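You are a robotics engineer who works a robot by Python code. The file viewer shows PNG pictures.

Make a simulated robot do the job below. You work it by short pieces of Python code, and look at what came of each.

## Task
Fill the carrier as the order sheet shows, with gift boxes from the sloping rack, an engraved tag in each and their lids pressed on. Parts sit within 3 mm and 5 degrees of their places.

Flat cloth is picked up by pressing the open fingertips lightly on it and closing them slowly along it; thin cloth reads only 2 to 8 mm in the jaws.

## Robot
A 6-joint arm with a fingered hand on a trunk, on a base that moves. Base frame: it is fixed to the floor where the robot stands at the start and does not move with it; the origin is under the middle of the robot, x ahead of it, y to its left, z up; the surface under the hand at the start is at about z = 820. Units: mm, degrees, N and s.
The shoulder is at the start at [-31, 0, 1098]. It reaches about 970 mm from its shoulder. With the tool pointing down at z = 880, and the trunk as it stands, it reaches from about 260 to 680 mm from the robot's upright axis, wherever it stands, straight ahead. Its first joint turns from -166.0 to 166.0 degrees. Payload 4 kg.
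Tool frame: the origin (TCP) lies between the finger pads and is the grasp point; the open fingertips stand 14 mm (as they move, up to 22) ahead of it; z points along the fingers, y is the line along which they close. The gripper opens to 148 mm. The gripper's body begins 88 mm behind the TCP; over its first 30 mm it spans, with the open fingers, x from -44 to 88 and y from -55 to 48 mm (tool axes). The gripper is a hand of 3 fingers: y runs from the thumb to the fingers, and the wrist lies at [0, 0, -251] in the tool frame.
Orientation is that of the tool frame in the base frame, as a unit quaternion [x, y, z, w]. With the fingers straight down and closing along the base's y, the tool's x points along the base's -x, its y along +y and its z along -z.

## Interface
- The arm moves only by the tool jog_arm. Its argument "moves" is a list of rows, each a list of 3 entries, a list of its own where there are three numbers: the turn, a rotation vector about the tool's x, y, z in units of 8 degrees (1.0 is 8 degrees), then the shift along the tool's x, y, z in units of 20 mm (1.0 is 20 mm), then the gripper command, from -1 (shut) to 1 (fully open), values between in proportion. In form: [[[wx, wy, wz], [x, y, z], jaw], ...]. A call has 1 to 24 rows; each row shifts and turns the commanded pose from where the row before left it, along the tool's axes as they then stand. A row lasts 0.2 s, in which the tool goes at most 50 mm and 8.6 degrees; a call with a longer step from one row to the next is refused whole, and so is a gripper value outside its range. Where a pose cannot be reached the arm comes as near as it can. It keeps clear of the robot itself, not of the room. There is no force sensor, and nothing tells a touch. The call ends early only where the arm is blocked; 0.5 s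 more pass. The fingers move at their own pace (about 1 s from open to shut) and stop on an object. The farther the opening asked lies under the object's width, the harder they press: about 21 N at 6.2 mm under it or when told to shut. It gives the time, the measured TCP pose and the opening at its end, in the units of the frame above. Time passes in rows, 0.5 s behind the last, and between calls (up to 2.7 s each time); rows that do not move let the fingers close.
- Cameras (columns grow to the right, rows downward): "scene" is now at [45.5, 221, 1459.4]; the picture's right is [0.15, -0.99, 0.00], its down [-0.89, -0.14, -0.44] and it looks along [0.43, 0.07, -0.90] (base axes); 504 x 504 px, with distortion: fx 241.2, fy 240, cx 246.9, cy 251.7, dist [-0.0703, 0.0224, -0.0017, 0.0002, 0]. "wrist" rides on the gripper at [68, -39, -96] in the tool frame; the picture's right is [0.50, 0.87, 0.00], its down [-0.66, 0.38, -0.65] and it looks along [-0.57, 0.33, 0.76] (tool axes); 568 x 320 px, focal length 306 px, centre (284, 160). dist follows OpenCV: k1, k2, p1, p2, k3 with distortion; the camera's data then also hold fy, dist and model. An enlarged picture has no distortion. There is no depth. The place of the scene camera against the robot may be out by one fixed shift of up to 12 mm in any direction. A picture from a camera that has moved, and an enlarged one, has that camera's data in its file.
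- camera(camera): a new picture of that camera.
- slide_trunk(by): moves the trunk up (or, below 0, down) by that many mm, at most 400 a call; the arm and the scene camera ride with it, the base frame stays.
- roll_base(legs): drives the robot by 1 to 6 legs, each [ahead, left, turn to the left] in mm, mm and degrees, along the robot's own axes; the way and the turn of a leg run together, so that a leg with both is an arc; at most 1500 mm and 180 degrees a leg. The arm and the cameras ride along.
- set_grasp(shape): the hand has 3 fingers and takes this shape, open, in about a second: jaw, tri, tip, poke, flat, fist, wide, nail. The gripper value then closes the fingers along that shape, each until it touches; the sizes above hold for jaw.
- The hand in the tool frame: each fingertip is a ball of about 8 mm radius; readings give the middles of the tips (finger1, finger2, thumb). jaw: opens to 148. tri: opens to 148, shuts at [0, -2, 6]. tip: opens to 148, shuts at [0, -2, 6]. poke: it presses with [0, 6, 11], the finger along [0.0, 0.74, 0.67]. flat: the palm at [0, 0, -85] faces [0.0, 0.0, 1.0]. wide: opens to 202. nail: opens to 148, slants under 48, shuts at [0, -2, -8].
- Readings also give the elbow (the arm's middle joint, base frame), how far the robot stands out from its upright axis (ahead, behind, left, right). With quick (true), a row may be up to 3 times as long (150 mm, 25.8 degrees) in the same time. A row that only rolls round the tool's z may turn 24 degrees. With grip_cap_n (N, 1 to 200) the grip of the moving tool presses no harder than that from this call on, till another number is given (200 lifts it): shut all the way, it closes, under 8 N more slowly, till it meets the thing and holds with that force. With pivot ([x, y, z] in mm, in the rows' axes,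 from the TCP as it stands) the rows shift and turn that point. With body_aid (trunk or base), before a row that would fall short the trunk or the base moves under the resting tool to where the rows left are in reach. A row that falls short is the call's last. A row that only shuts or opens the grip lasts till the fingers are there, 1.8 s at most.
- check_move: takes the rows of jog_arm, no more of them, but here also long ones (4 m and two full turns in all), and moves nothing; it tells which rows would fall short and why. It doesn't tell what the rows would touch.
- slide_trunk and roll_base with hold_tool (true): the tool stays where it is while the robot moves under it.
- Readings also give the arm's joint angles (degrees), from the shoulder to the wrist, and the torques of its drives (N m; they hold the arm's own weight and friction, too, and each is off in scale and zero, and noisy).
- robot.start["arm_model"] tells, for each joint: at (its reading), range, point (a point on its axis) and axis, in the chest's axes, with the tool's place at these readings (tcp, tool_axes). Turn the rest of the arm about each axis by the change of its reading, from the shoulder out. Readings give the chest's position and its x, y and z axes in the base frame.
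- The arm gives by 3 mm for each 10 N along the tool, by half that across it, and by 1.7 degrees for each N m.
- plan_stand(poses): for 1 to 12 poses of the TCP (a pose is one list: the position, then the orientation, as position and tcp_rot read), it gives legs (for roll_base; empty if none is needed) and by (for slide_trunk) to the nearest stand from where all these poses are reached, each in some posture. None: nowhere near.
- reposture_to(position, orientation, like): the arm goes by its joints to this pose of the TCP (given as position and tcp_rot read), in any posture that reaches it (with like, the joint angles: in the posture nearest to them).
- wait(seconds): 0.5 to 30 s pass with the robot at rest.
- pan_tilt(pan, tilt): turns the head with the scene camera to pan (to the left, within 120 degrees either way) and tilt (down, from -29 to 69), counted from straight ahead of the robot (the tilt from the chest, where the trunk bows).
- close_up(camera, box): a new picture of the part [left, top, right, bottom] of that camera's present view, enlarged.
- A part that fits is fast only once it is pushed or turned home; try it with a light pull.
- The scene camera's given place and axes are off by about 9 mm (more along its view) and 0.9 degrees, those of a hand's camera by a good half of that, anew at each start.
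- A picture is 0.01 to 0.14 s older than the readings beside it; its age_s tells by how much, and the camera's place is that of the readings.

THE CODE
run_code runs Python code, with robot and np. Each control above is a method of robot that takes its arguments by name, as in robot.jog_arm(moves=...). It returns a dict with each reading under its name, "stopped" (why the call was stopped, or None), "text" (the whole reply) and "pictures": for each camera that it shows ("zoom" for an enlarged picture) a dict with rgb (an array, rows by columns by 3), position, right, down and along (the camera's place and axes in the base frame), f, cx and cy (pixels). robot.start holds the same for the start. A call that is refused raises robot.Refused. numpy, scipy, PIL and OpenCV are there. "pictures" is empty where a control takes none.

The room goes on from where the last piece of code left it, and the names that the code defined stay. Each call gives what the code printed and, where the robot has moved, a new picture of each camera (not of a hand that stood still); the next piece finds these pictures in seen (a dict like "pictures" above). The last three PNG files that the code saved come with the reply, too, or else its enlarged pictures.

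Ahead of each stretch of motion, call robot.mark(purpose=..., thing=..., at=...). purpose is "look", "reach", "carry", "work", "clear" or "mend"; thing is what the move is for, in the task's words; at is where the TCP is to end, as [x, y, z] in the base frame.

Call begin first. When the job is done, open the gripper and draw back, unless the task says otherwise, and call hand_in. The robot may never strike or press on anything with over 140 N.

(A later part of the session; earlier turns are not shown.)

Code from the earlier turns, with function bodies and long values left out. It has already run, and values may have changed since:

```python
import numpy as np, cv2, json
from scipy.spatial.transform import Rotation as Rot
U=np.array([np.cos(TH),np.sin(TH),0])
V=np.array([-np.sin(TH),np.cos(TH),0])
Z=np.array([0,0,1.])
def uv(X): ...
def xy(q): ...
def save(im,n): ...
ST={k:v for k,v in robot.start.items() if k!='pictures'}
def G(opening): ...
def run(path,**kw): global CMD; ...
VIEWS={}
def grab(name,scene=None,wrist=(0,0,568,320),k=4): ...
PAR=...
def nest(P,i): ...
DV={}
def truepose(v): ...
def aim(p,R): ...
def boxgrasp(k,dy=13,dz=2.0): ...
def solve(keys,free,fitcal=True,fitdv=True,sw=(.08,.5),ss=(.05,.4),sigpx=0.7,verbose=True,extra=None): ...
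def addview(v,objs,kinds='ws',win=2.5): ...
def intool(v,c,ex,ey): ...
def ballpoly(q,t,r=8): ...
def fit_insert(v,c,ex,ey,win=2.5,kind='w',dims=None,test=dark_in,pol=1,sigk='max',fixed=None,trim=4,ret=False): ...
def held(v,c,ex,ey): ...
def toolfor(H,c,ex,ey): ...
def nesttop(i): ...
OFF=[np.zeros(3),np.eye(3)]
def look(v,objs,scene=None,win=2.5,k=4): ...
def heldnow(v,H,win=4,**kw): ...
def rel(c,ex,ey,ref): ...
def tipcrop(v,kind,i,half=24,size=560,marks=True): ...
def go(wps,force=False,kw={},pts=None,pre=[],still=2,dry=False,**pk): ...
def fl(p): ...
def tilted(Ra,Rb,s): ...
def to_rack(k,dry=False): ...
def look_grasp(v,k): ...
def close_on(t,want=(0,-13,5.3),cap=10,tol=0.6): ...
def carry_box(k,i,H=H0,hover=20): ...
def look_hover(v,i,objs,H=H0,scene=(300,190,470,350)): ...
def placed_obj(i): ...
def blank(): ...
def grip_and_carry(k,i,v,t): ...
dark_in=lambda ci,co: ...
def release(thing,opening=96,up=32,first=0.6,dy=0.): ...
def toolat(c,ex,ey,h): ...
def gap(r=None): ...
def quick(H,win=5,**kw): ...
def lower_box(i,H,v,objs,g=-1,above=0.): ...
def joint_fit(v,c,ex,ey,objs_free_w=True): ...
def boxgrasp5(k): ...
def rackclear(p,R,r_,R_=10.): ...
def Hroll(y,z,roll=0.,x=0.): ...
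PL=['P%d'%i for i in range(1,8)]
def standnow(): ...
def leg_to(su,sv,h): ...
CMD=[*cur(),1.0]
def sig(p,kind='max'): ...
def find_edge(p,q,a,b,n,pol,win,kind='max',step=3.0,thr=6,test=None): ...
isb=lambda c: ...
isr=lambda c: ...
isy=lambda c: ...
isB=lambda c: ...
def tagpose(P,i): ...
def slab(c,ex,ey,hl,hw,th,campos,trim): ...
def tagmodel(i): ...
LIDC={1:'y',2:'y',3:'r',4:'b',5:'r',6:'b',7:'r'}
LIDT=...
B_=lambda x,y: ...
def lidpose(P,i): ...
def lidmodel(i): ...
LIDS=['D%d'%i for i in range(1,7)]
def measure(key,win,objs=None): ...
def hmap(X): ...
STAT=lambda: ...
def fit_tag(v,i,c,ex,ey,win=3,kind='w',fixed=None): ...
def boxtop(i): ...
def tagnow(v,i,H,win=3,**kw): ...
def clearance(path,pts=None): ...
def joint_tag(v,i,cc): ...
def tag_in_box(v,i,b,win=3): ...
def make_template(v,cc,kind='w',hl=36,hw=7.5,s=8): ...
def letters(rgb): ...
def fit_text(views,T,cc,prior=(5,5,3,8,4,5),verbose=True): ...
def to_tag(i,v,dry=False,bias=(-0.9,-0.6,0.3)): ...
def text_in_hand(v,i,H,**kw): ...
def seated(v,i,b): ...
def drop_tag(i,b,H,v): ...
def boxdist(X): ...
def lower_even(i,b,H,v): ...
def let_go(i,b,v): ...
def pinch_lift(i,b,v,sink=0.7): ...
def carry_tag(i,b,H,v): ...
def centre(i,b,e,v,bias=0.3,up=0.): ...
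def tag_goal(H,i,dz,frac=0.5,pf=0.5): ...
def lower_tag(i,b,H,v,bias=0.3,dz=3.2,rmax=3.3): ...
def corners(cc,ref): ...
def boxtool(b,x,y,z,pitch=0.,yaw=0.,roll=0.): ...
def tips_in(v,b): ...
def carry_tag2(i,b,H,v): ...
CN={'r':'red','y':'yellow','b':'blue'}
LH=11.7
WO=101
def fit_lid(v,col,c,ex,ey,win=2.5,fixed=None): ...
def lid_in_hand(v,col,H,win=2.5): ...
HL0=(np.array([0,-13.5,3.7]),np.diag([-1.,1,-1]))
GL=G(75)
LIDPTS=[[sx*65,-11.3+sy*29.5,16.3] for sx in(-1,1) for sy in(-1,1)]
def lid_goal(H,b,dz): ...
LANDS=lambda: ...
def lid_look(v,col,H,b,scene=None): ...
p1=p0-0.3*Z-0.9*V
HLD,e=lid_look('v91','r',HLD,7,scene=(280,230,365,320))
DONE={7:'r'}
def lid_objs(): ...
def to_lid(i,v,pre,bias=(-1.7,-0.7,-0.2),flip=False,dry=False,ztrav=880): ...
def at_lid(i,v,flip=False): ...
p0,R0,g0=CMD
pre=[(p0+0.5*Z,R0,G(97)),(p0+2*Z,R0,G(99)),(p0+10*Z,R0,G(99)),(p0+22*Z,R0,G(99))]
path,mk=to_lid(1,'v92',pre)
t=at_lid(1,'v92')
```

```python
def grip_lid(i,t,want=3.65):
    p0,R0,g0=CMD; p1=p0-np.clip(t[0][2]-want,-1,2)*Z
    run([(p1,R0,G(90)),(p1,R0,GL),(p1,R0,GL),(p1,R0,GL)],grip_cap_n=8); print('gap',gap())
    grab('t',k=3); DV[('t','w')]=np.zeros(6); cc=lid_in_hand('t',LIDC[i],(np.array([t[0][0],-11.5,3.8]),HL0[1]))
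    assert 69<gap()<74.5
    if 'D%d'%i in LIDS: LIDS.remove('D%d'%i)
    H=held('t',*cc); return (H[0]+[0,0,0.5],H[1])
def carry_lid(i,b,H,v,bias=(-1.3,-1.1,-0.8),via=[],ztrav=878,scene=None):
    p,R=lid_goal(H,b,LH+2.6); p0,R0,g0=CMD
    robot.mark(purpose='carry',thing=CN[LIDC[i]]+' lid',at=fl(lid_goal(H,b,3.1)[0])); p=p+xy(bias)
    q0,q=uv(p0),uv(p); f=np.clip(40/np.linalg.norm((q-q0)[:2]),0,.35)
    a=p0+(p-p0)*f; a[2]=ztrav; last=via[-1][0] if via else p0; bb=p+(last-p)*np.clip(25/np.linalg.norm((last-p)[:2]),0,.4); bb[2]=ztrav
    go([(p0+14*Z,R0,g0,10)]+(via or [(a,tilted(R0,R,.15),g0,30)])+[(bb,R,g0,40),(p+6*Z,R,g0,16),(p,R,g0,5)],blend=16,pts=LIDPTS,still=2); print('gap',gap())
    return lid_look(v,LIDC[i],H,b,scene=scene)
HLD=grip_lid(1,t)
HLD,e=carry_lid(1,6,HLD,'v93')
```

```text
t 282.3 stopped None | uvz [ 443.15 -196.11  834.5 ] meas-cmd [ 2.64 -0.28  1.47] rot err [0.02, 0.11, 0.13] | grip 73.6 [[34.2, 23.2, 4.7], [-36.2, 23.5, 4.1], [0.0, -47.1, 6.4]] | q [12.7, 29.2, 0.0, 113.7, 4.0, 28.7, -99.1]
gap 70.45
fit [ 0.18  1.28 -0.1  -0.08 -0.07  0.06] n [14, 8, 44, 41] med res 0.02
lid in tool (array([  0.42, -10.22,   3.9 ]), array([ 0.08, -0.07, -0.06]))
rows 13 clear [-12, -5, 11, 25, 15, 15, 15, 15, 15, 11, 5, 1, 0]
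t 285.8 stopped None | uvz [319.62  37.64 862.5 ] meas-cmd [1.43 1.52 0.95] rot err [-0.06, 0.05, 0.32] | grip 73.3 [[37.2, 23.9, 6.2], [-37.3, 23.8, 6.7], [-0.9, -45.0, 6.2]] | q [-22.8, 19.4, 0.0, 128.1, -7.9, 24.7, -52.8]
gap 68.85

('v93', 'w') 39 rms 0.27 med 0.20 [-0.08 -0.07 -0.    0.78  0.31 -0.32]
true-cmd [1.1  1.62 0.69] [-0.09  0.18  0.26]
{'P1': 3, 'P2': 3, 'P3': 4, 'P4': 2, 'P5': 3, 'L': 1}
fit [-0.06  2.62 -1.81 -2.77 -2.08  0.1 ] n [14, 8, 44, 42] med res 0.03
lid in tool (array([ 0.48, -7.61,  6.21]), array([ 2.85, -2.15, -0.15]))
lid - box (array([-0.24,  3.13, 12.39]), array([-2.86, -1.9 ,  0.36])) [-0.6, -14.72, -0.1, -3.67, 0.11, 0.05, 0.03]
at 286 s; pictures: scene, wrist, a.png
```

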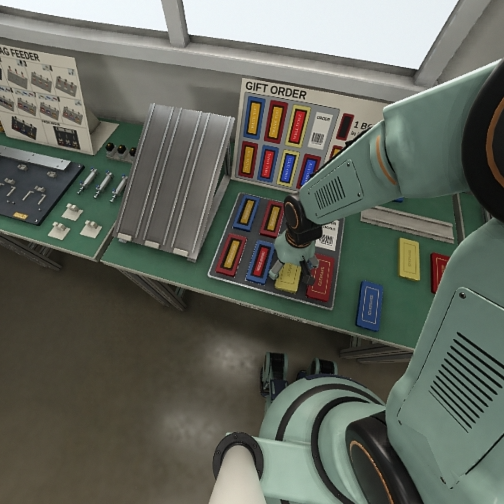

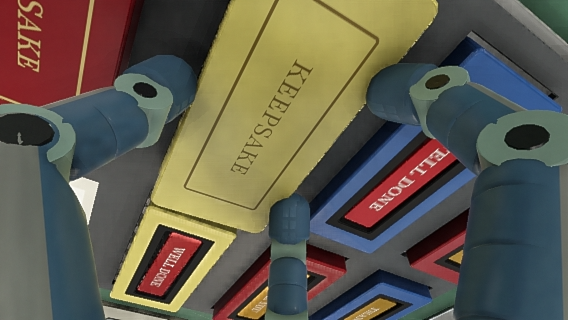

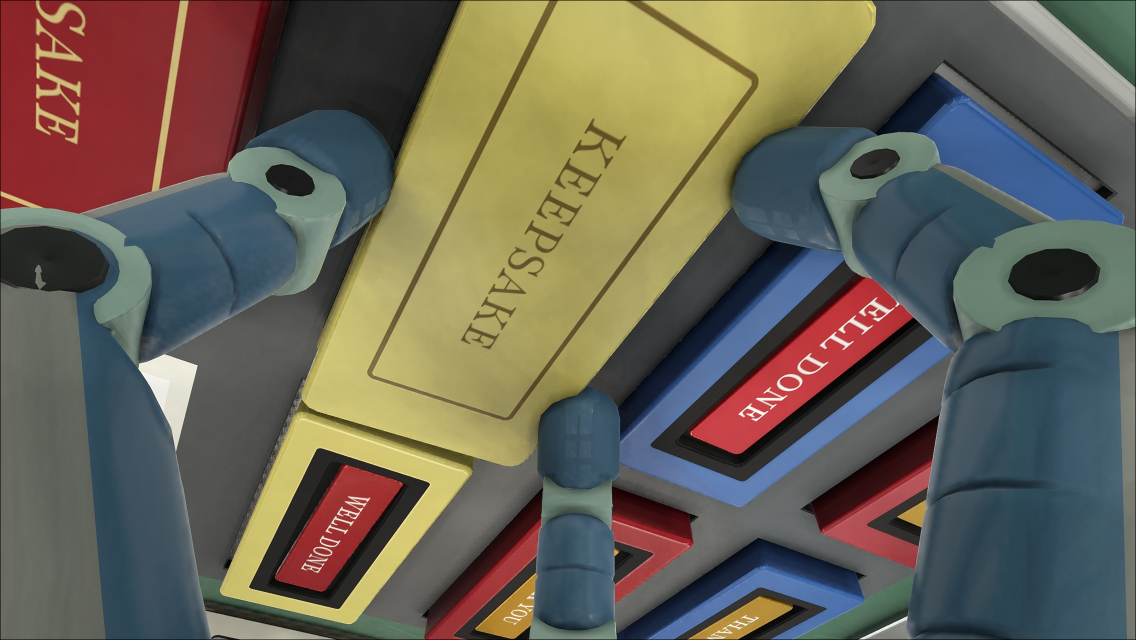

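```python
def lid_pose_goal(H,b,x,y,z,roll,pitch,yaw=0):
    c,ex,ey=boxtop(b); B=np.stack([ex,ey,Z],1); Rl=B@Rot.from_rotvec(np.radians([roll,pitch,yaw])).as_matrix()
    return aim(*toolfor(H,c+B@np.array([x,y,z],float),Rl[:,0],Rl[:,1]))
g0=CMD[2]
rows=[lid_pose_goal(HLD,6,*a) for a in [(-0.3,1.7,13.0,-2.86,-1.9,0.2),(-0.3,0.55,13.0,-2.86,-1.9,0),(-0.3,0.5,12.6,-2.6,-1.7,0),(-0.15,0.25,11.0,-1.4,-0.9,0),(0,0,9.2,0,0,0),(0,0,7.4,0,0,0)]]
run([(p,R,g0) for p,R in rows])
HLD,e=lid_look('v94','y',HLD,6)
```

```text
t 287.5 stopped None | uvz [319.91  33.75 859.1 ] meas-cmd [1.22 1.08 2.19] rot err [-0.21, -0.08, 0.22] | grip 74.7 [[39.5, 24.1, 6.0], [-39.3, 24.1, 6.1], [-0.9, -45.0, 6.2]] | q [-20.1, 19.8, 0.0, 128.2, 0.8, 24.0, -63.0]

('v94', 'w') 38 rms 0.21 med 0.16 [ 0.03 -0.01  0.01 -0.13  0.73  1.28]
true-cmd [1.15 1.83 1.74] [-0.17 -0.11  0.11]
{'P1': 3, 'P2': 3, 'P3': 4, 'P4': 2, 'P5': 3, 'L': 1}
fit [ 0.17  0.49 -3.16 -5.79  0.3   0.09] n [14, 8, 44, 42] med res 0.03
lid in tool (array([ 0.19, -7.27,  9.38]), array([ 8.65, -1.86, -0.13]))
lid - box (array([0.25, 0.69, 5.3 ]), array([-5.87,  0.02, -0.08])) [-0.52, -13.89, 0.0, -2.61, 0.11, 0.12, 0.05]
at 288 s; pictures: scene, wrist, a.png
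```

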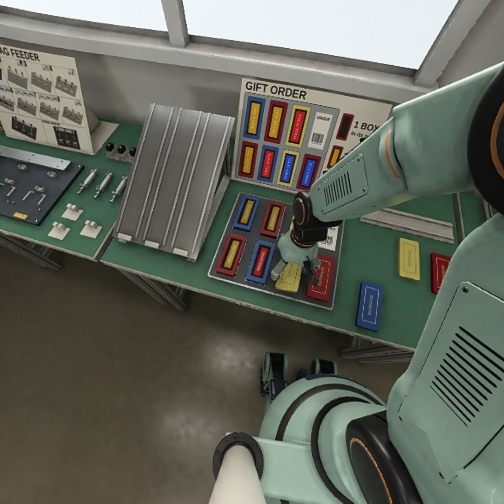

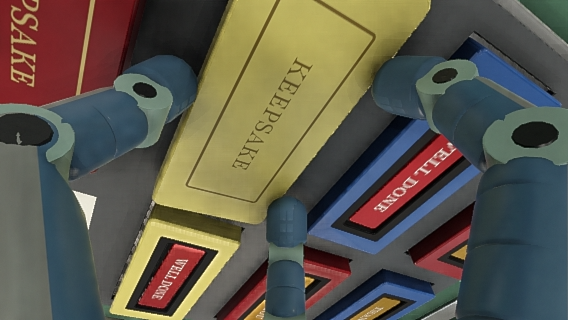

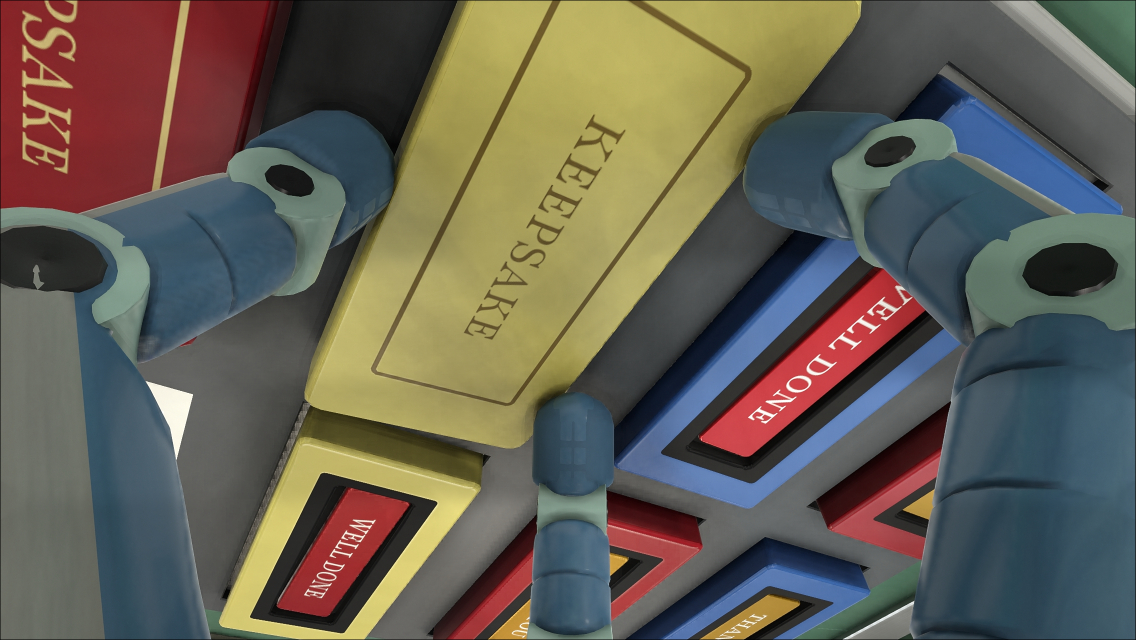

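```python
def over_lid(b,top=3.1,y=0.5):
    OFF[0][2]=0.8
    pc,Rp=aim(*boxtool(b,0,y,top+15)); p0,R0,g0=CMD; zc=pc[2]+3.8
    pa=np.array([*p0[:2],zc]); pb=np.array([*pc[:2],zc])
    path=[(p0+1.0*Z,R0,G(97)),(p0+(pa-p0)*.3,R0,G(99)),(p0+(pa-p0)*.85,R0,G(99))]
    path+=[(pa+(pb-pa)*s,tilted(R0,Rp,s),G(w)) for s,w in((.1,85),(.4,55),(.75,25),(1,0))]
    return path,pc,Rp
path,pc,Rp=over_lid(6,top=6)
robot.mark(purpose='work',thing='yellow lid',at=fl(pc-18*Z))
run(path,grip_cap_n=200)
def lid_on(v,b,col,z=3.0,win=2.5,scene=None):
    look(v,[o for o in LANDS() if o!='P%d'%b],scene=scene); c,ex,ey=boxtop(b); cc=fit_lid(v,col,c+z*Z,ex,ey,win=win); e=rel(*cc,boxtop(b)); print('lid - box',e,'vs nest',rel(*cc,nest(PAR,b)),ST['joint torques']); tips_in(v,b)
    save(cv2.resize(VIEWS[v]['w']['rgb'],None,fx=.45,fy=.45),'a.png'); return e
e=lid_on('v95',6,'y',z=4,win=3.5)
```

```text
t 289.4 stopped None | uvz [319.28  26.16 869.1 ] meas-cmd [1.4  0.49 1.46] rot err [-0.12, 0.23, 0.37] | grip 46.3 [[26.1, 14.9, 6.4], [-27.3, 16.2, 5.4], [-0.3, -31.3, 6.1]] | q [-21.3, 17.9, 0.0, 129.1, -7.2, 25.0, -55.1]

('v95', 'w') 45 rms 0.30 med 0.19 [ 0.   -0.07  0.02  1.13  0.84 -0.29]
true-cmd [1.23 0.82 0.59] [-0.13  0.12  0.36]
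fit [ 0.3  -0.42 -0.02 -0.21  0.01 -0.31] n [13, 10, 22, 29] med res 0.07
lid - box (array([ 0.3 , -0.42,  3.98]), array([-0.21,  0.01, -0.31])) vs nest (array([ 1.42, -1.11, 14.53]), array([-0.21,  0.01, -0.32])) [-0.68, -13.93, 0.09, -3.66, 0.01, 0.13, 0.1]
tcp [ 0.09 -0.52 24.59] tips [[-26.1, 14.3, 18.3], [27.3, 15.8, 19.1], [0.5, -31.8, 18.5]]
at 290 s; pictures: scene, wrist, a.png
```

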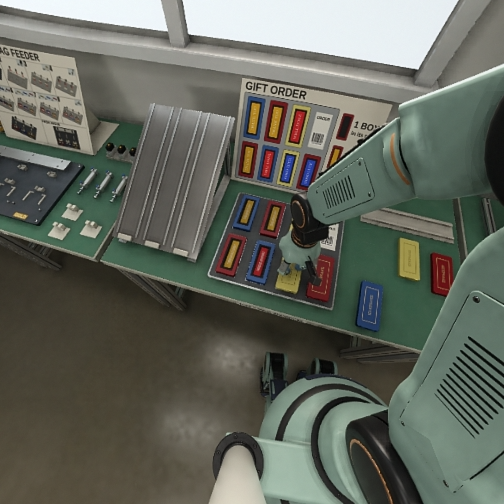

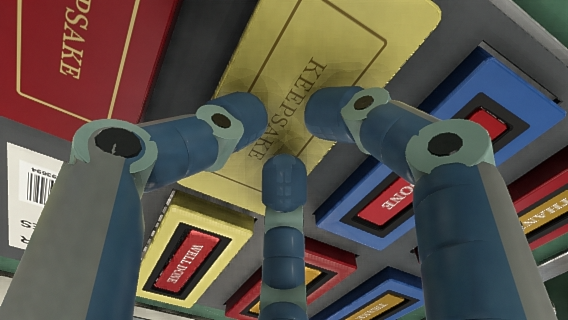

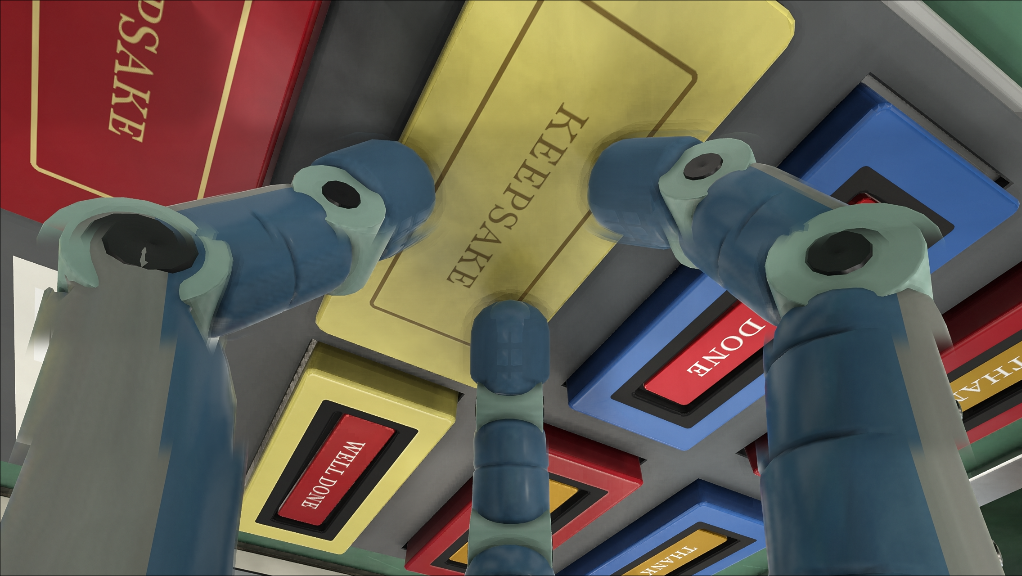

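```python
def press_rows(b,y=0.5,zend=0.6):
    p,R=aim(*boxtool(b,0,y,0)); p[2]=boxtop(b)[0][2]; p0=CMD[0]; z0=p0[2]-p[2]
    zs=[z for z in (19.5,15,10,5) if z<z0-1]+[zend,zend]
    return [(p+z*Z,R,-1) for z in zs]
p0,R0,_=CMD
run([(p0,R0,-1)]+press_rows(6))
e=lid_on('v96',6,'y',z=2.5)
```

```text
t 292.3 stopped None | uvz [318.74  27.39 862.5 ] meas-cmd [ 0.94  0.71 18.26] rot err [0.26, -0.29, 0.28] | grip 0.1 [[5.1, 3.8, 5.6], [-4.2, 4.1, 6.4], [0.6, -5.1, 5.8]] | q [-21.5, 19.1, 0.0, 129.2, -7.8, 23.2, -53.8]

('v96', 'w') 43 rms 0.27 med 0.12 [-0.23 -0.    0.1  -1.19  0.48  0.3 ]
true-cmd [ 1.62  2.06 17.22] [ 0.29 -0.37  0.18]
fit [ 0.26  0.01 -0.28 -0.02  0.06 -0.22] n [8, 10, 13, 24] med res 0.03
lid - box (array([0.26, 0.01, 2.22]), array([-0.02,  0.06, -0.22])) vs nest (array([ 1.38, -0.68, 12.77]), array([-0.02,  0.06, -0.22])) [1.66, 2.87, -0.26, 3.39, -0.19, -0.21, 0.08]
tcp [ 0.39  1.74 17.82] tips [[-4.6, 5.6, 12.2], [4.7, 5.9, 11.5], [-0.2, -3.3, 12.0]]
at 292 s; pictures: scene, wrist, a.png
```

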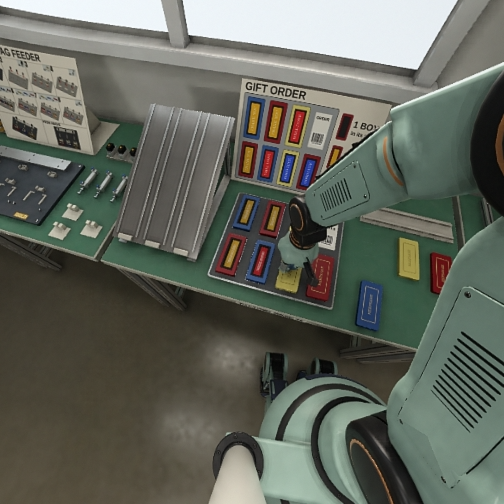

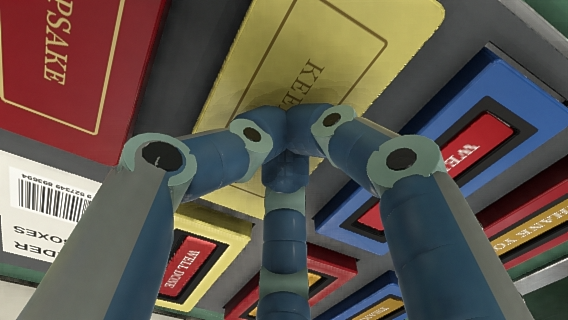

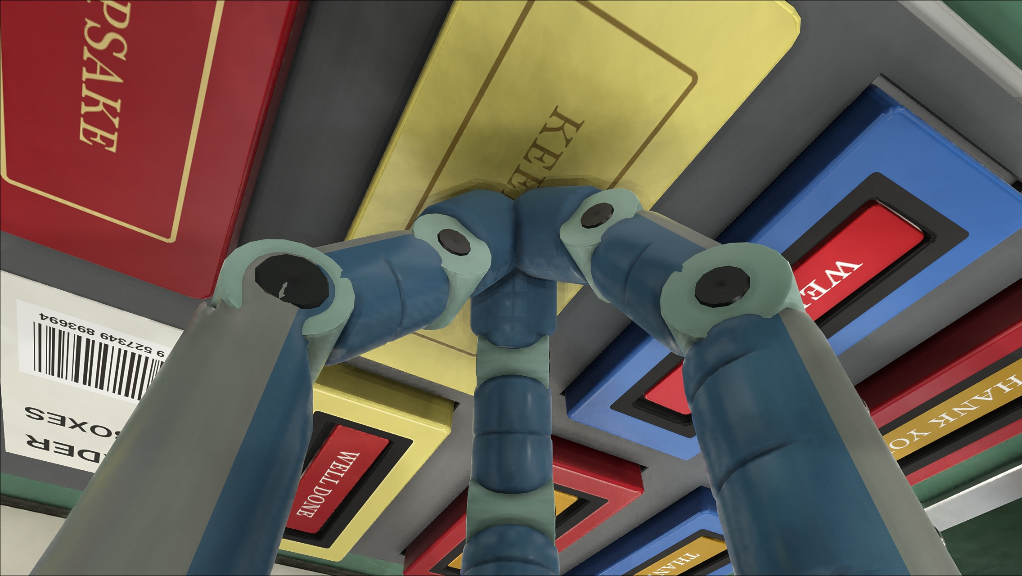

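```python
PL.remove('P6'); DONE[6]='y'
def unpress(b):
    p0,R0,_=CMD; z0=boxtop(b)[0][2]
    return [(np.array([*p0[:2],z0+z]),R0,g) for z,g in ((10,-1),(20,-1),(27,G(12)))]
def next_lid(b,i,v,**kw):
    pre=unpress(b); path,mk=to_lid(i,v,pre,**kw)
    robot.mark(**mk); run(path)
    return at_lid(i,v,flip=kw.get('flip',False))
t=next_lid(6,4,'v97',bias=(-1.9,-0.6,-0.4))
```

```text
rows 13 clear [-7, 2, 9, 13, 17, 16, 15, 13, 15, 1, -8, -13, -15]
t 295.4 stopped None | uvz [ 280.61 -193.36  836.2 ] meas-cmd [ 2.12 -0.71  2.85] rot err [0.0, 0.0, 0.21] | grip 99.7 [[49.7, 28.7, 6.0], [-50.4, 29.1, 6.4], [-0.4, -58.7, 6.0]] | q [15.0, 17.1, 0.0, 144.1, 12.3, 10.4, -107.3]

('v97', 'w') 10 rms 0.09 med 0.06 [ 0.01 -0.    0.01  0.2  -0.58  0.69]
true-cmd [ 1.1  -0.01  1.17] [-0.13 -0.    0.22]
fit [-0.01 -0.01  0.04  0.03  0.03  0.02] n [6, 8, 36, 41] med res 0.03
lid in tool (array([ -0.72, -12.36,   4.66]), array([-0.16,  0.04,  0.2 ])) [0.84, -12.91, -0.3, -1.46, 0.11, 0.14, 0.05]
at 295 s; pictures: scene, wrist, a.png
```

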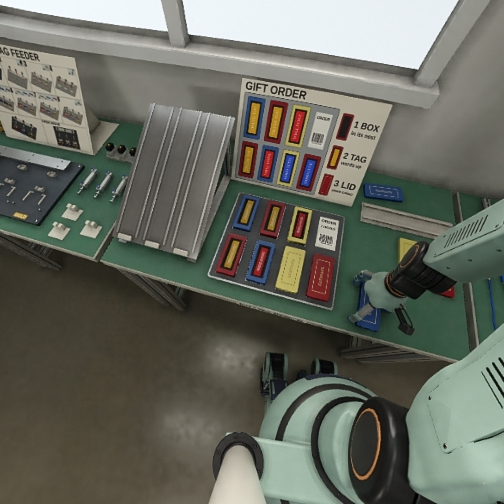

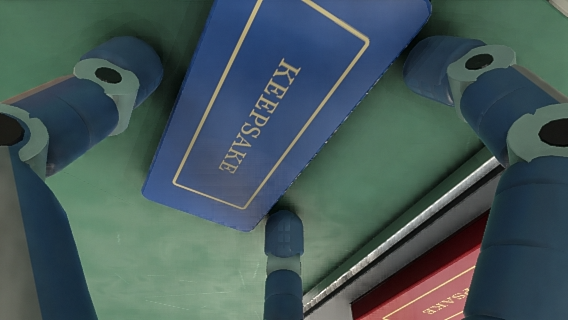

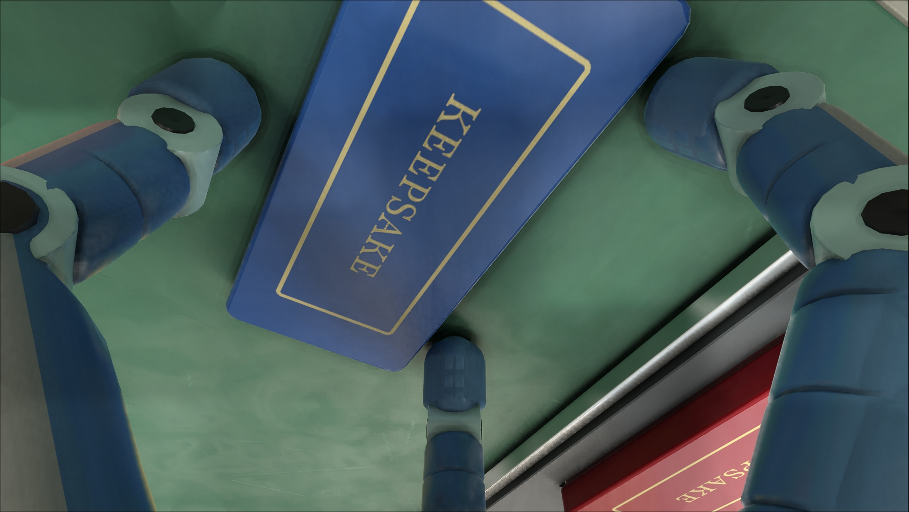

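```python
GL=G(77)
def grip_lid(i,t,b,want=3.6,cap=5,extra=1.0):
    p0,R0,g0=CMD; p1=p0-np.clip(t[0][2]-want,-1,2)*Z; p2=p1-extra*Z
    run([(p1,R0,G(90)),(p1,R0,GL),(p1,R0,GL),(p2,R0,GL)],grip_cap_n=cap); print('gap',gap(),ST['joint torques'])
    grab('t',k=3); DV[('t','w')]=np.zeros(6); cc=lid_in_hand('t',LIDC[i],(np.array([t[0][0],-11.5,3.3]),HL0[1]))
    if 'D%d'%i in LIDS: LIDS.remove('D%d'%i)
    H=held('t',*cc); return H
HLD=grip_lid(4,t,5)
robot.mark(purpose='carry',thing='blue lid',at=fl(lid_goal(HLD,5,3.1)[0]))
p0,R0,g0=CMD
r=run([(p0+4*Z,R0,g0),(p0+13*Z+2*U,R0,g0),(p0+24*Z+5*U+3*V,R0,g0)]); print(gap())
grab('t',k=3); DV[('t','w')]=np.zeros(6); cc=lid_in_hand('t','b',HLD); HLD=held('t',*cc)
save(cv2.resize(VIEWS['t']['w']['rgb'],None,fx=.6,fy=.6),'a.png')
```

```text
t 297.1 stopped None | uvz [ 281.24 -191.46  834.7 ] meas-cmd [2.75 1.19 3.41] rot err [0.13, 0.09, 0.1] | grip 77.6 [[38.2, 23.0, 4.9], [-39.2, 22.8, 5.4], [0.1, -48.8, 6.2]] | q [15.0, 17.3, 0.0, 144.0, 13.0, 10.4, -107.9]
gap 71.69999999999999 [0.48, -10.23, -0.18, -1.29, -0.05, -0.02, 0.07]
fit [-0.06  0.47 -0.75  0.01  0.07 -0.11] n [6, 8, 36, 41] med res 0.02
lid in tool (array([ -0.66, -11.03,   4.05]), array([-0.01,  0.07,  0.11]))
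t 298.3 stopped None | uvz [ 286.11 -190.13  856.3 ] meas-cmd [ 2.62 -0.48  1.01] rot err [0.02, 0.11, 0.21] | grip 77.5 [[38.9, 23.6, 6.1], [-38.8, 24.0, 5.9], [0.1, -48.8, 6.2]] | q [14.5, 13.2, 0.0, 143.2, 8.1, 15.2, -102.5]
72.6
fit [-0.07  0.12 -0.25 -0.4   0.03  0.11] n [4, 8, 34, 40] med res 0.02
lid in tool (array([ -0.59, -10.91,   4.3 ]), array([ 0.39,  0.1 , -0.  ]))
at 298 s; pictures: scene, wrist, a.png
```

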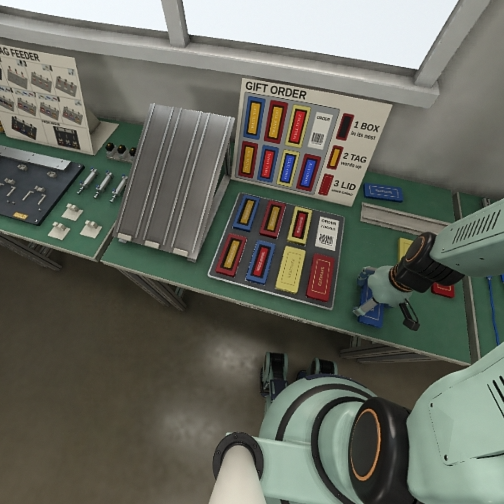

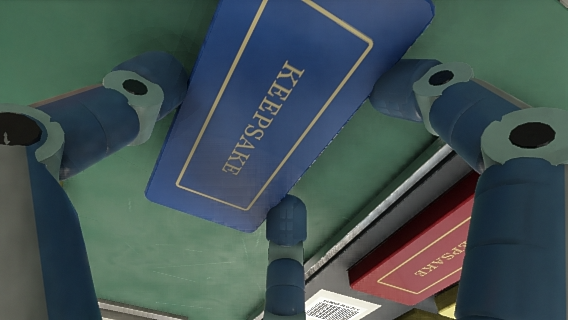

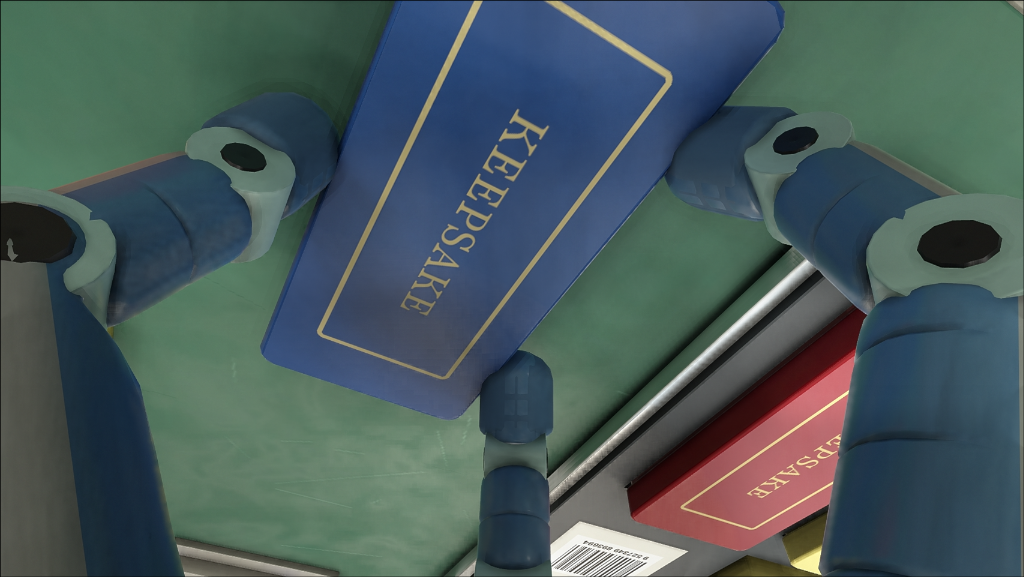

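```python
def hmap(X):
    q=uv(X); u,v=q[...,0],q[...,1]; h=np.full(u.shape,834.)
    h=np.where((v>-110)&(v<255)&(u>225)&(u<555),np.maximum(h,847),h)
    h=np.where((v>280)&(v<575)&(u>255)&(u<668),np.maximum(h,933+(u-452.5)*0.445),h)
    h=np.where((v>-135)&(v<305)&(u>590),np.maximum(h,np.minimum(1120,822+(u-598)*1.732)),h)
    return h
def carry_lid(i,b,H,v,bias=(-1.3,-1.3,-0.7),via=[],ztrav=878,scene=None,lift=True):
    p,R=lid_goal(H,b,LH+2.6); p0,R0,g0=CMD
    robot.mark(purpose='carry',thing=CN[LIDC[i]]+' lid',at=fl(lid_goal(H,b,3.1)[0])); p=p+xy(bias)
    q0,q=uv(p0),uv(p); f=np.clip(40/np.linalg.norm((q-q0)[:2]),0,.35)
    a=p0+(p-p0)*f; a[2]=ztrav; last=via[-1][0] if via else p0; bb=p+(last-p)*np.clip(25/np.linalg.norm((last-p)[:2]),0,.4); bb[2]=ztrav
    go(([(p0+14*Z,R0,g0,10)] if lift else [])+(via or [(a,tilted(R0,R,.15),g0,30)])+[(bb,R,g0,38),(p+6*Z,R,g0,16),(p,R,g0,5)],blend=16,pts=LIDPTS,still=2); print('gap',gap())
    return lid_look(v,LIDC[i],H,b,scene=scene)
HLD,e=carry_lid(4,5,HLD,'v98',lift=False)
```

```text
rows 13 clear [11, 23, 14, 14, 14, 14, 14, 14, 14, 10, 4, 0, -2]
t 301.8 stopped None | uvz [319.66 123.3  863.9 ] meas-cmd [2.2  0.78 2.29] rot err [0.12, 0.36, 0.27] | grip 75.0 [[36.9, 23.3, 5.7], [-37.4, 24.1, 4.5], [0.1, -46.7, 6.0]] | q [-32.6, 24.3, 0.0, 119.1, -8.9, 29.3, -42.5]
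gap 70.4

('v98', 'w') 25 rms 0.19 med 0.12 [-0.05  0.02  0.01 -0.11  0.72  1.18]
true-cmd [1.25 0.43 0.56] [-0.02  0.23  0.26]
{'P1': 3, 'P2': 4, 'P4': 3}
fit [-0.12  1.18 -0.44 -0.6  -0.05  0.43] n [1, 9, 36, 28] med res 0.03
lid in tool (array([-0.47, -9.73,  4.75]), array([ 0.99,  0.05, -0.43]))
lid - box (array([-0.15,  0.31, 13.73]), array([-0.63,  0.18,  0.69])) [-0.98, -16.42, 0.24, -4.11, 0.05, 0.02, 0.07]
at 302 s; pictures: scene, wrist, a.png
```

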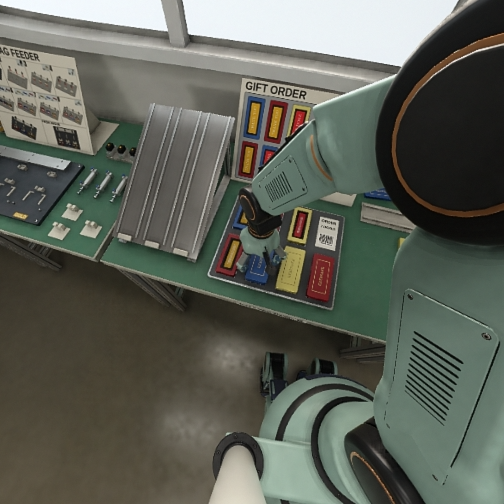

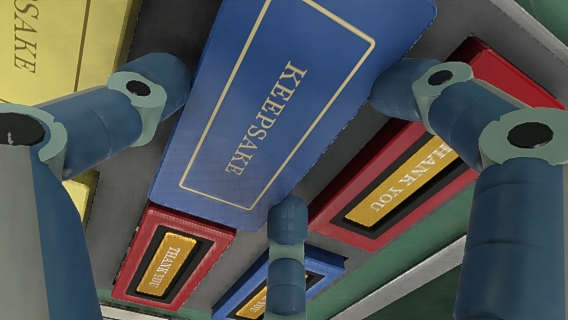

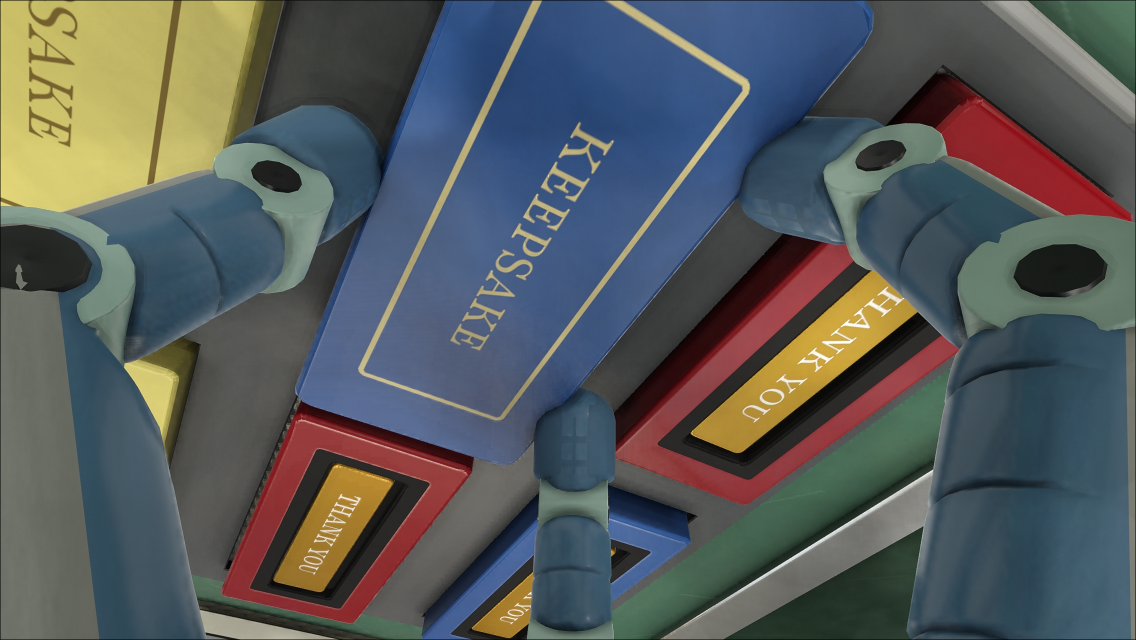

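```python
LIDT['b']=(2,'r',lambda a,b: a[2]>a[0]+25 and b[2]>b[0]+25)
cc=lid_in_hand('v98','b',HLD); print(rel(*cc,boxtop(5))); HLD=held('v98',*cc)
def enter_lid(i,b,H,v,dz=7.2,bx=0,by=0):
    g0=CMD[2]
    rows=[lid_pose_goal(H,b,bx,by,z,0,0,0) for z in (13.3,12.6,11.3,9.4,dz)]
    run([(p,R,g0) for p,R in rows])
    return lid_look(v,LIDC[i],H,b)
HLD,e=enter_lid(4,5,HLD,'v99',by=-0.3)
```

```text
fit [-0.   -0.    0.01 -0.03  0.02  0.  ] n [14, 9, 44, 42] med res 0.03
lid in tool (array([-0.47, -9.73,  4.74]), array([ 1.02,  0.07, -0.43]))
(array([-0.15,  0.31, 13.74]), array([-0.66,  0.2 ,  0.69]))
t 303.3 stopped None | uvz [318.37 122.57 855.  ] meas-cmd [ 0.65  0.72 -0.19] rot err [-0.05, 0.02, 0.49] | grip 76.5 [[38.3, 23.5, 6.1], [-39.2, 23.7, 6.3], [0.1, -46.7, 6.0]] | q [-32.4, 24.9, 0.0, 119.8, -8.9, 27.4, -42.2]

('v99', 'w') 25 rms 0.19 med 0.08 [-0.1  -0.01 -0.15  0.72  0.45  0.06]
true-cmd [1.05 1.11 0.23] [-0.02  0.1   0.47]
{'P1': 3, 'P2': 4, 'P4': 3}
fit [ 0.31  0.34 -0.42  0.3   0.31 -0.45] n [14, 9, 44, 42] med res 0.03
lid in tool (array([-0.77, -9.4 ,  5.16]), array([0.72, 0.37, 0.02]))
lid - box (array([0.16, 0.73, 6.45]), array([ 0.3 ,  0.18, -0.24])) [-0.77, -16.71, -0.01, -3.53, 0.06, 0.01, 0.11]
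at 303 s; pictures: scene, wrist, a.png
```

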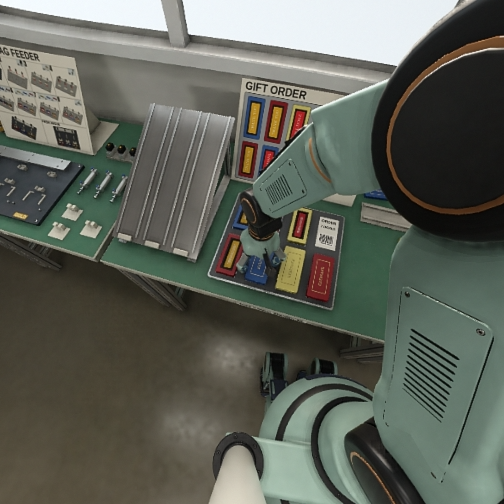

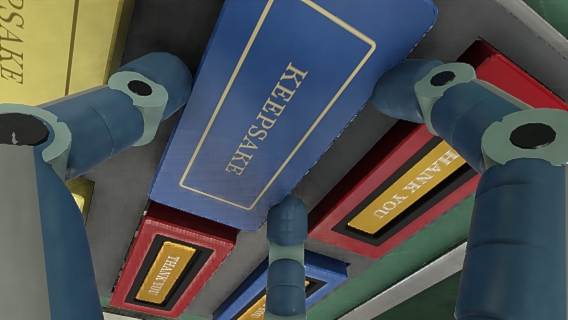

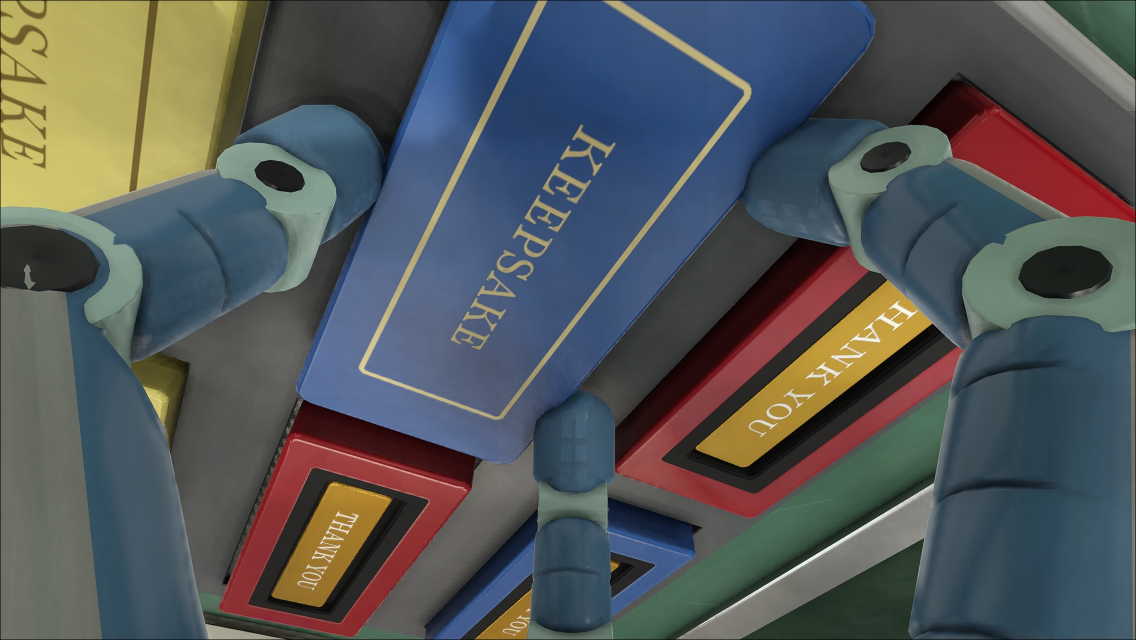

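```python
def seat_and_press(i,b,e,v,**kw):
    p0,R0,g0=CMD; d=max(0,e[0][2]-3.9)
    robot.mark(purpose='work',thing=CN[LIDC[i]]+' lid',at=fl(boxtop(b)[0]+17*Z))
    pre=[(p0-d*.7*Z,R0,g0),(p0-d*Z,R0,g0)]
    save_cmd=list(CMD); CMD[0]=p0-d*Z
    path,pc,Rp=over_lid(b,top=3.6); CMD[0]=path[-1][0]; path+=[(path[-1][0],path[-1][1],-1)]+press_rows(b); CMD[0]=save_cmd[0]
    run(pre+path,grip_cap_n=200)
    e=lid_on(v,b,LIDC[i],z=2.4,**kw); return e
e=seat_and_press(4,5,e,'v100')
```

```text
t 307.0 stopped None | uvz [320.62 113.82 859.2 ] meas-cmd [ 2.33  1.49 14.96] rot err [0.47, -0.45, 0.26] | grip 14.8 [[12.6, 7.9, 3.4], [-9.2, 6.0, 2.5], [-0.1, -5.9, 2.8]] | q [-31.8, 24.3, 0.0, 120.1, -10.0, 27.8, -41.9]

('v100', 'w') 33 rms 0.25 med 0.17 [-0.02 -0.03 -0.03  0.06 -0.1   0.32]
true-cmd [ 2.01  1.59 14.84] [ 0.38 -0.5   0.13]
fit [-0.09  0.49 -0.02 -0.1   0.03 -0.43] n [13, 10, 12, 22] med res 0.06
lid - box (array([-0.09,  0.49,  2.38]), array([-0.1 ,  0.03, -0.43])) vs nest (array([ 1.15, -0.27, 12.93]), array([-0.1 ,  0.03, -0.44])) [-0.15, 0.74, 0.02, 3.51, 0.46, -0.03, 0.08]
tcp [ 0.96  0.98 15.44] tips [[-11.6, 9.0, 12.0], [10.2, 6.9, 13.1], [1.1, -4.9, 12.6]]
at 307 s; pictures: scene, wrist, a.png
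```

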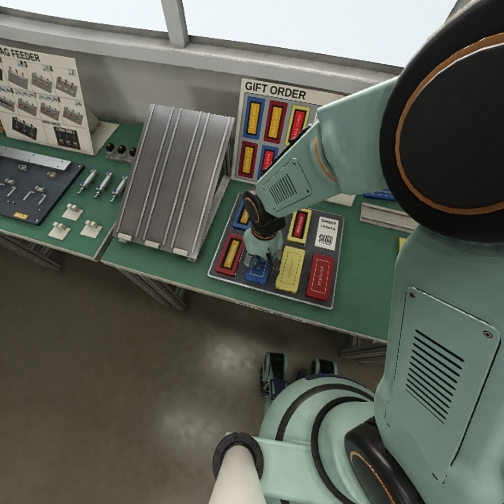

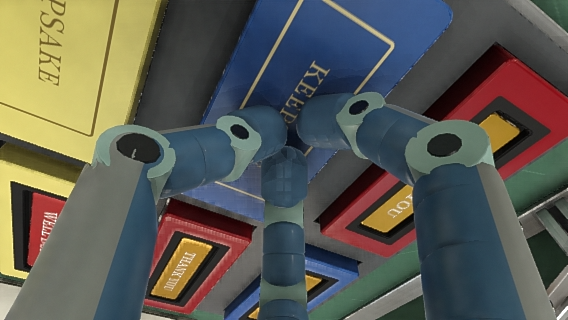

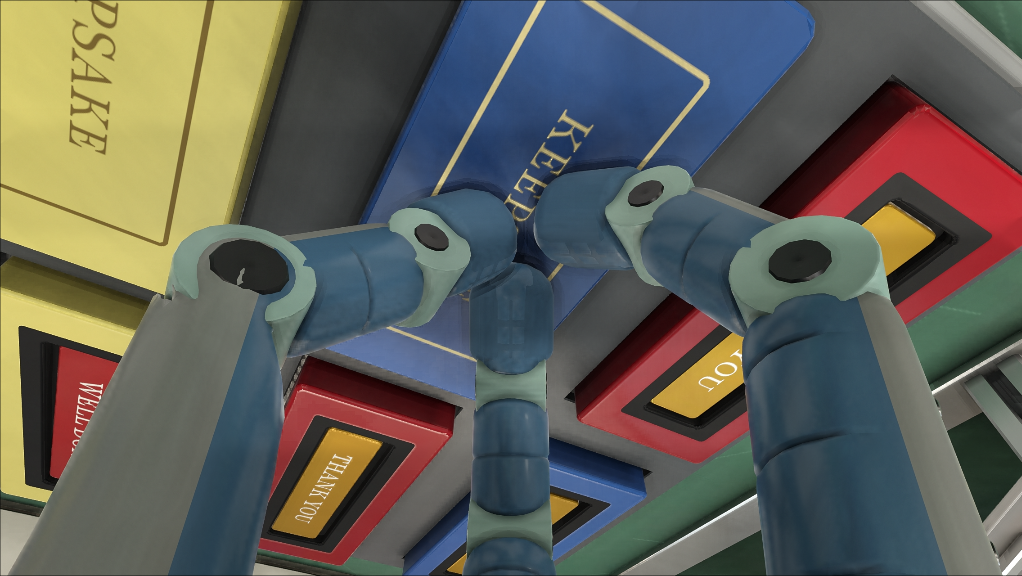

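```python
PL.remove('P5'); DONE[5]='b'
def to_lid(i,v,pre,bias=(-1.7,-0.7,-0.2),flip=False,dry=False,ztrav=882,wmax=8.0):
    c,ex,ey=lidpose(PAR,i)
    if flip: ex,ey=-ex,-ey
    p,R=toolat(c,ex,ey,(0,-13,4.3)); p0,R0,g0=pre[-1] if pre else CMD
    mk=dict(purpose='reach',thing=CN[LIDC[i]]+' lid',at=fl(p)); p=p+xy(bias)
    q0,q=uv(p0),uv(p); f=np.clip(40/np.linalg.norm((q-q0)[:2]),0,.35)
    a=p0+(p-p0)*f; a[2]=ztrav; b=p+(p0-p)*f; b[2]=ztrav-8
    path=go([(a,tilted(R0,R,.1),max(g0,G(30)),35),(b,R,G(WO),45),(p+18*Z,R,G(WO),28),(p+6*Z,R,G(WO),12),(p,R,G(WO),5)],blend=20,still=2,dry=True,pre=pre,wmax=wmax)
    return path,mk
t=next_lid(5,2,'v101',bias=(-2.0,-0.5,-0.5))
```

```text
rows 18 clear [-8, 1, 8, 12, 18, 18, 17, 17, 16, 15, 27, 26, 24, 15, 2, -8, -13, -15]
t 311.4 stopped None | uvz [ 456.28 -297.96  835.1 ] meas-cmd [2.52 2.24 1.45] rot err [0.11, -0.02, 0.27] | grip 100.2 [[51.2, 29.4, 6.1], [-51.1, 29.7, 6.7], [0.4, -58.4, 6.5]] | q [24.8, 32.7, 0.0, 106.8, 7.1, 32.6, -113.2]

('v101', 'w') 10 rms 0.11 med 0.08 [ 0.02 -0.01  0.01 -0.11 -1.14  0.09]
true-cmd [1.76 1.17 0.52] [-0.    0.01  0.23]
fit [-0.01 -0.01  0.06 -0.03  0.07  0.03] n [14, 7, 44, 41] med res 0.02
lid in tool (array([ -0.17, -13.68,   4.26]), array([0.03, 0.06, 0.2 ])) [1.27, -18.22, -0.34, -3.99, 0.03, -0.01, 0.09]
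at 311 s; pictures: scene, wrist, a.png
```

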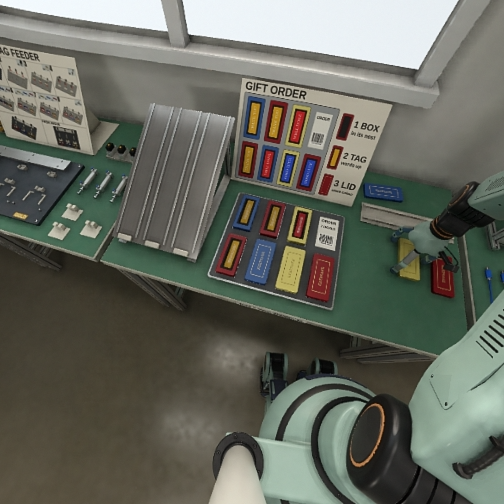

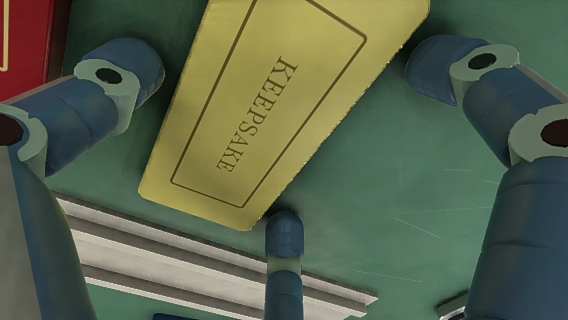

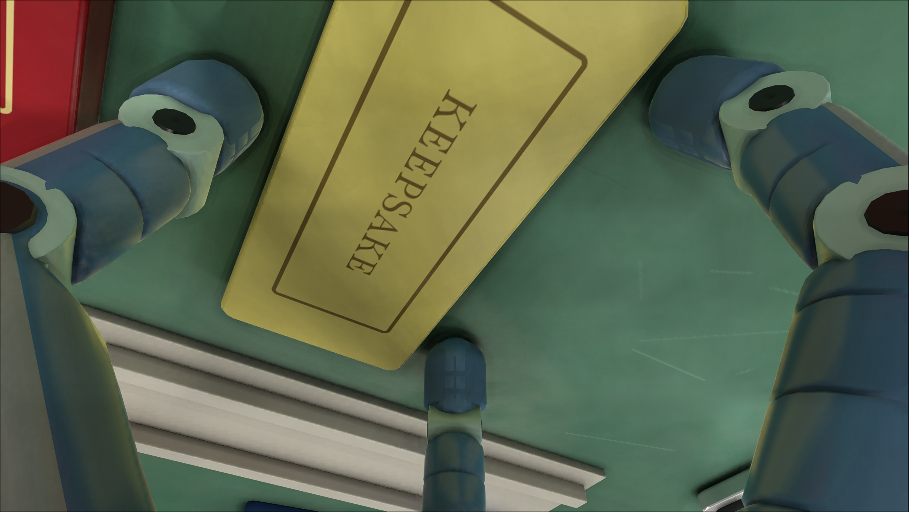

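```python
GL=G(77.5)
HLD=grip_lid(2,t,3,want=4.2,extra=0.6)
assert 70<gap()<74.5
HLD=(HLD[0]+[0,0.8,0.5],HLD[1])
HLD,e=carry_lid(2,3,HLD,'v102',bias=(-1.4,-1.1,-0.3),ztrav=876)
```

```text
t 313.5 stopped None | uvz [ 456.4  -297.89  835.3 ] meas-cmd [2.65 2.3  2.31] rot err [0.11, -0.02, 0.27] | grip 77.0 [[37.2, 23.0, 6.1], [-37.2, 24.3, 6.4], [0.0, -50.1, 6.6]] | q [24.8, 32.7, 0.0, 106.8, 7.0, 32.6, -113.2]
gap 73.75 [1.82, -17.57, 0.06, -3.2, 0.06, 0.1, 0.02]
fit [ 0.01 -0.44 -1.   -0.04  0.08 -0.16] n [14, 8, 44, 41] med res 0.01
lid in tool (array([ -0.18, -11.94,   4.3 ]), array([0.04, 0.08, 0.16]))
rows 15 clear [-12, -4, 11, 24, 25, 25, 25, 12, 12, 12, 12, 9, 5, 1, 0]
t 317.1 stopped None | uvz [470.43  39.21 863.5 ] meas-cmd [1.19 0.93 1.06] rot err [-0.04, 0.08, 0.19] | grip 77.6 [[38.2, 23.6, 5.8], [-37.2, 24.3, 6.4], [-0.3, -48.6, 6.4]] | q [-14.6, 32.0, 0.0, 100.2, -3.5, 39.2, -65.5]
gap 72.55000000000001

('v102', 'w') 24 rms 0.27 med 0.17 [-0.08 -0.01 -0.03  0.28  0.17 -0.07]
true-cmd [1.12 1.53 0.32] [-0.06 -0.02  0.11]
{'P1': 2, 'P2': 3, 'L': 2, 'S6': 1, 'S7': 3}
fit [-0.05  0.18 -0.37 -0.87 -1.34  0.24] n [14, 8, 44, 41] med res 0.02
lid in tool (array([ -0.13, -10.96,   5.16]), array([ 0.91, -1.26, -0.08]))
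lid - box (array([-0.31,  0.6 , 13.96]), array([-0.92, -1.36,  0.35])) [-0.11, -19.96, -0.05, -4.73, 0.09, 0.03, 0.05]
at 317 s; pictures: scene, wrist, a.png
```

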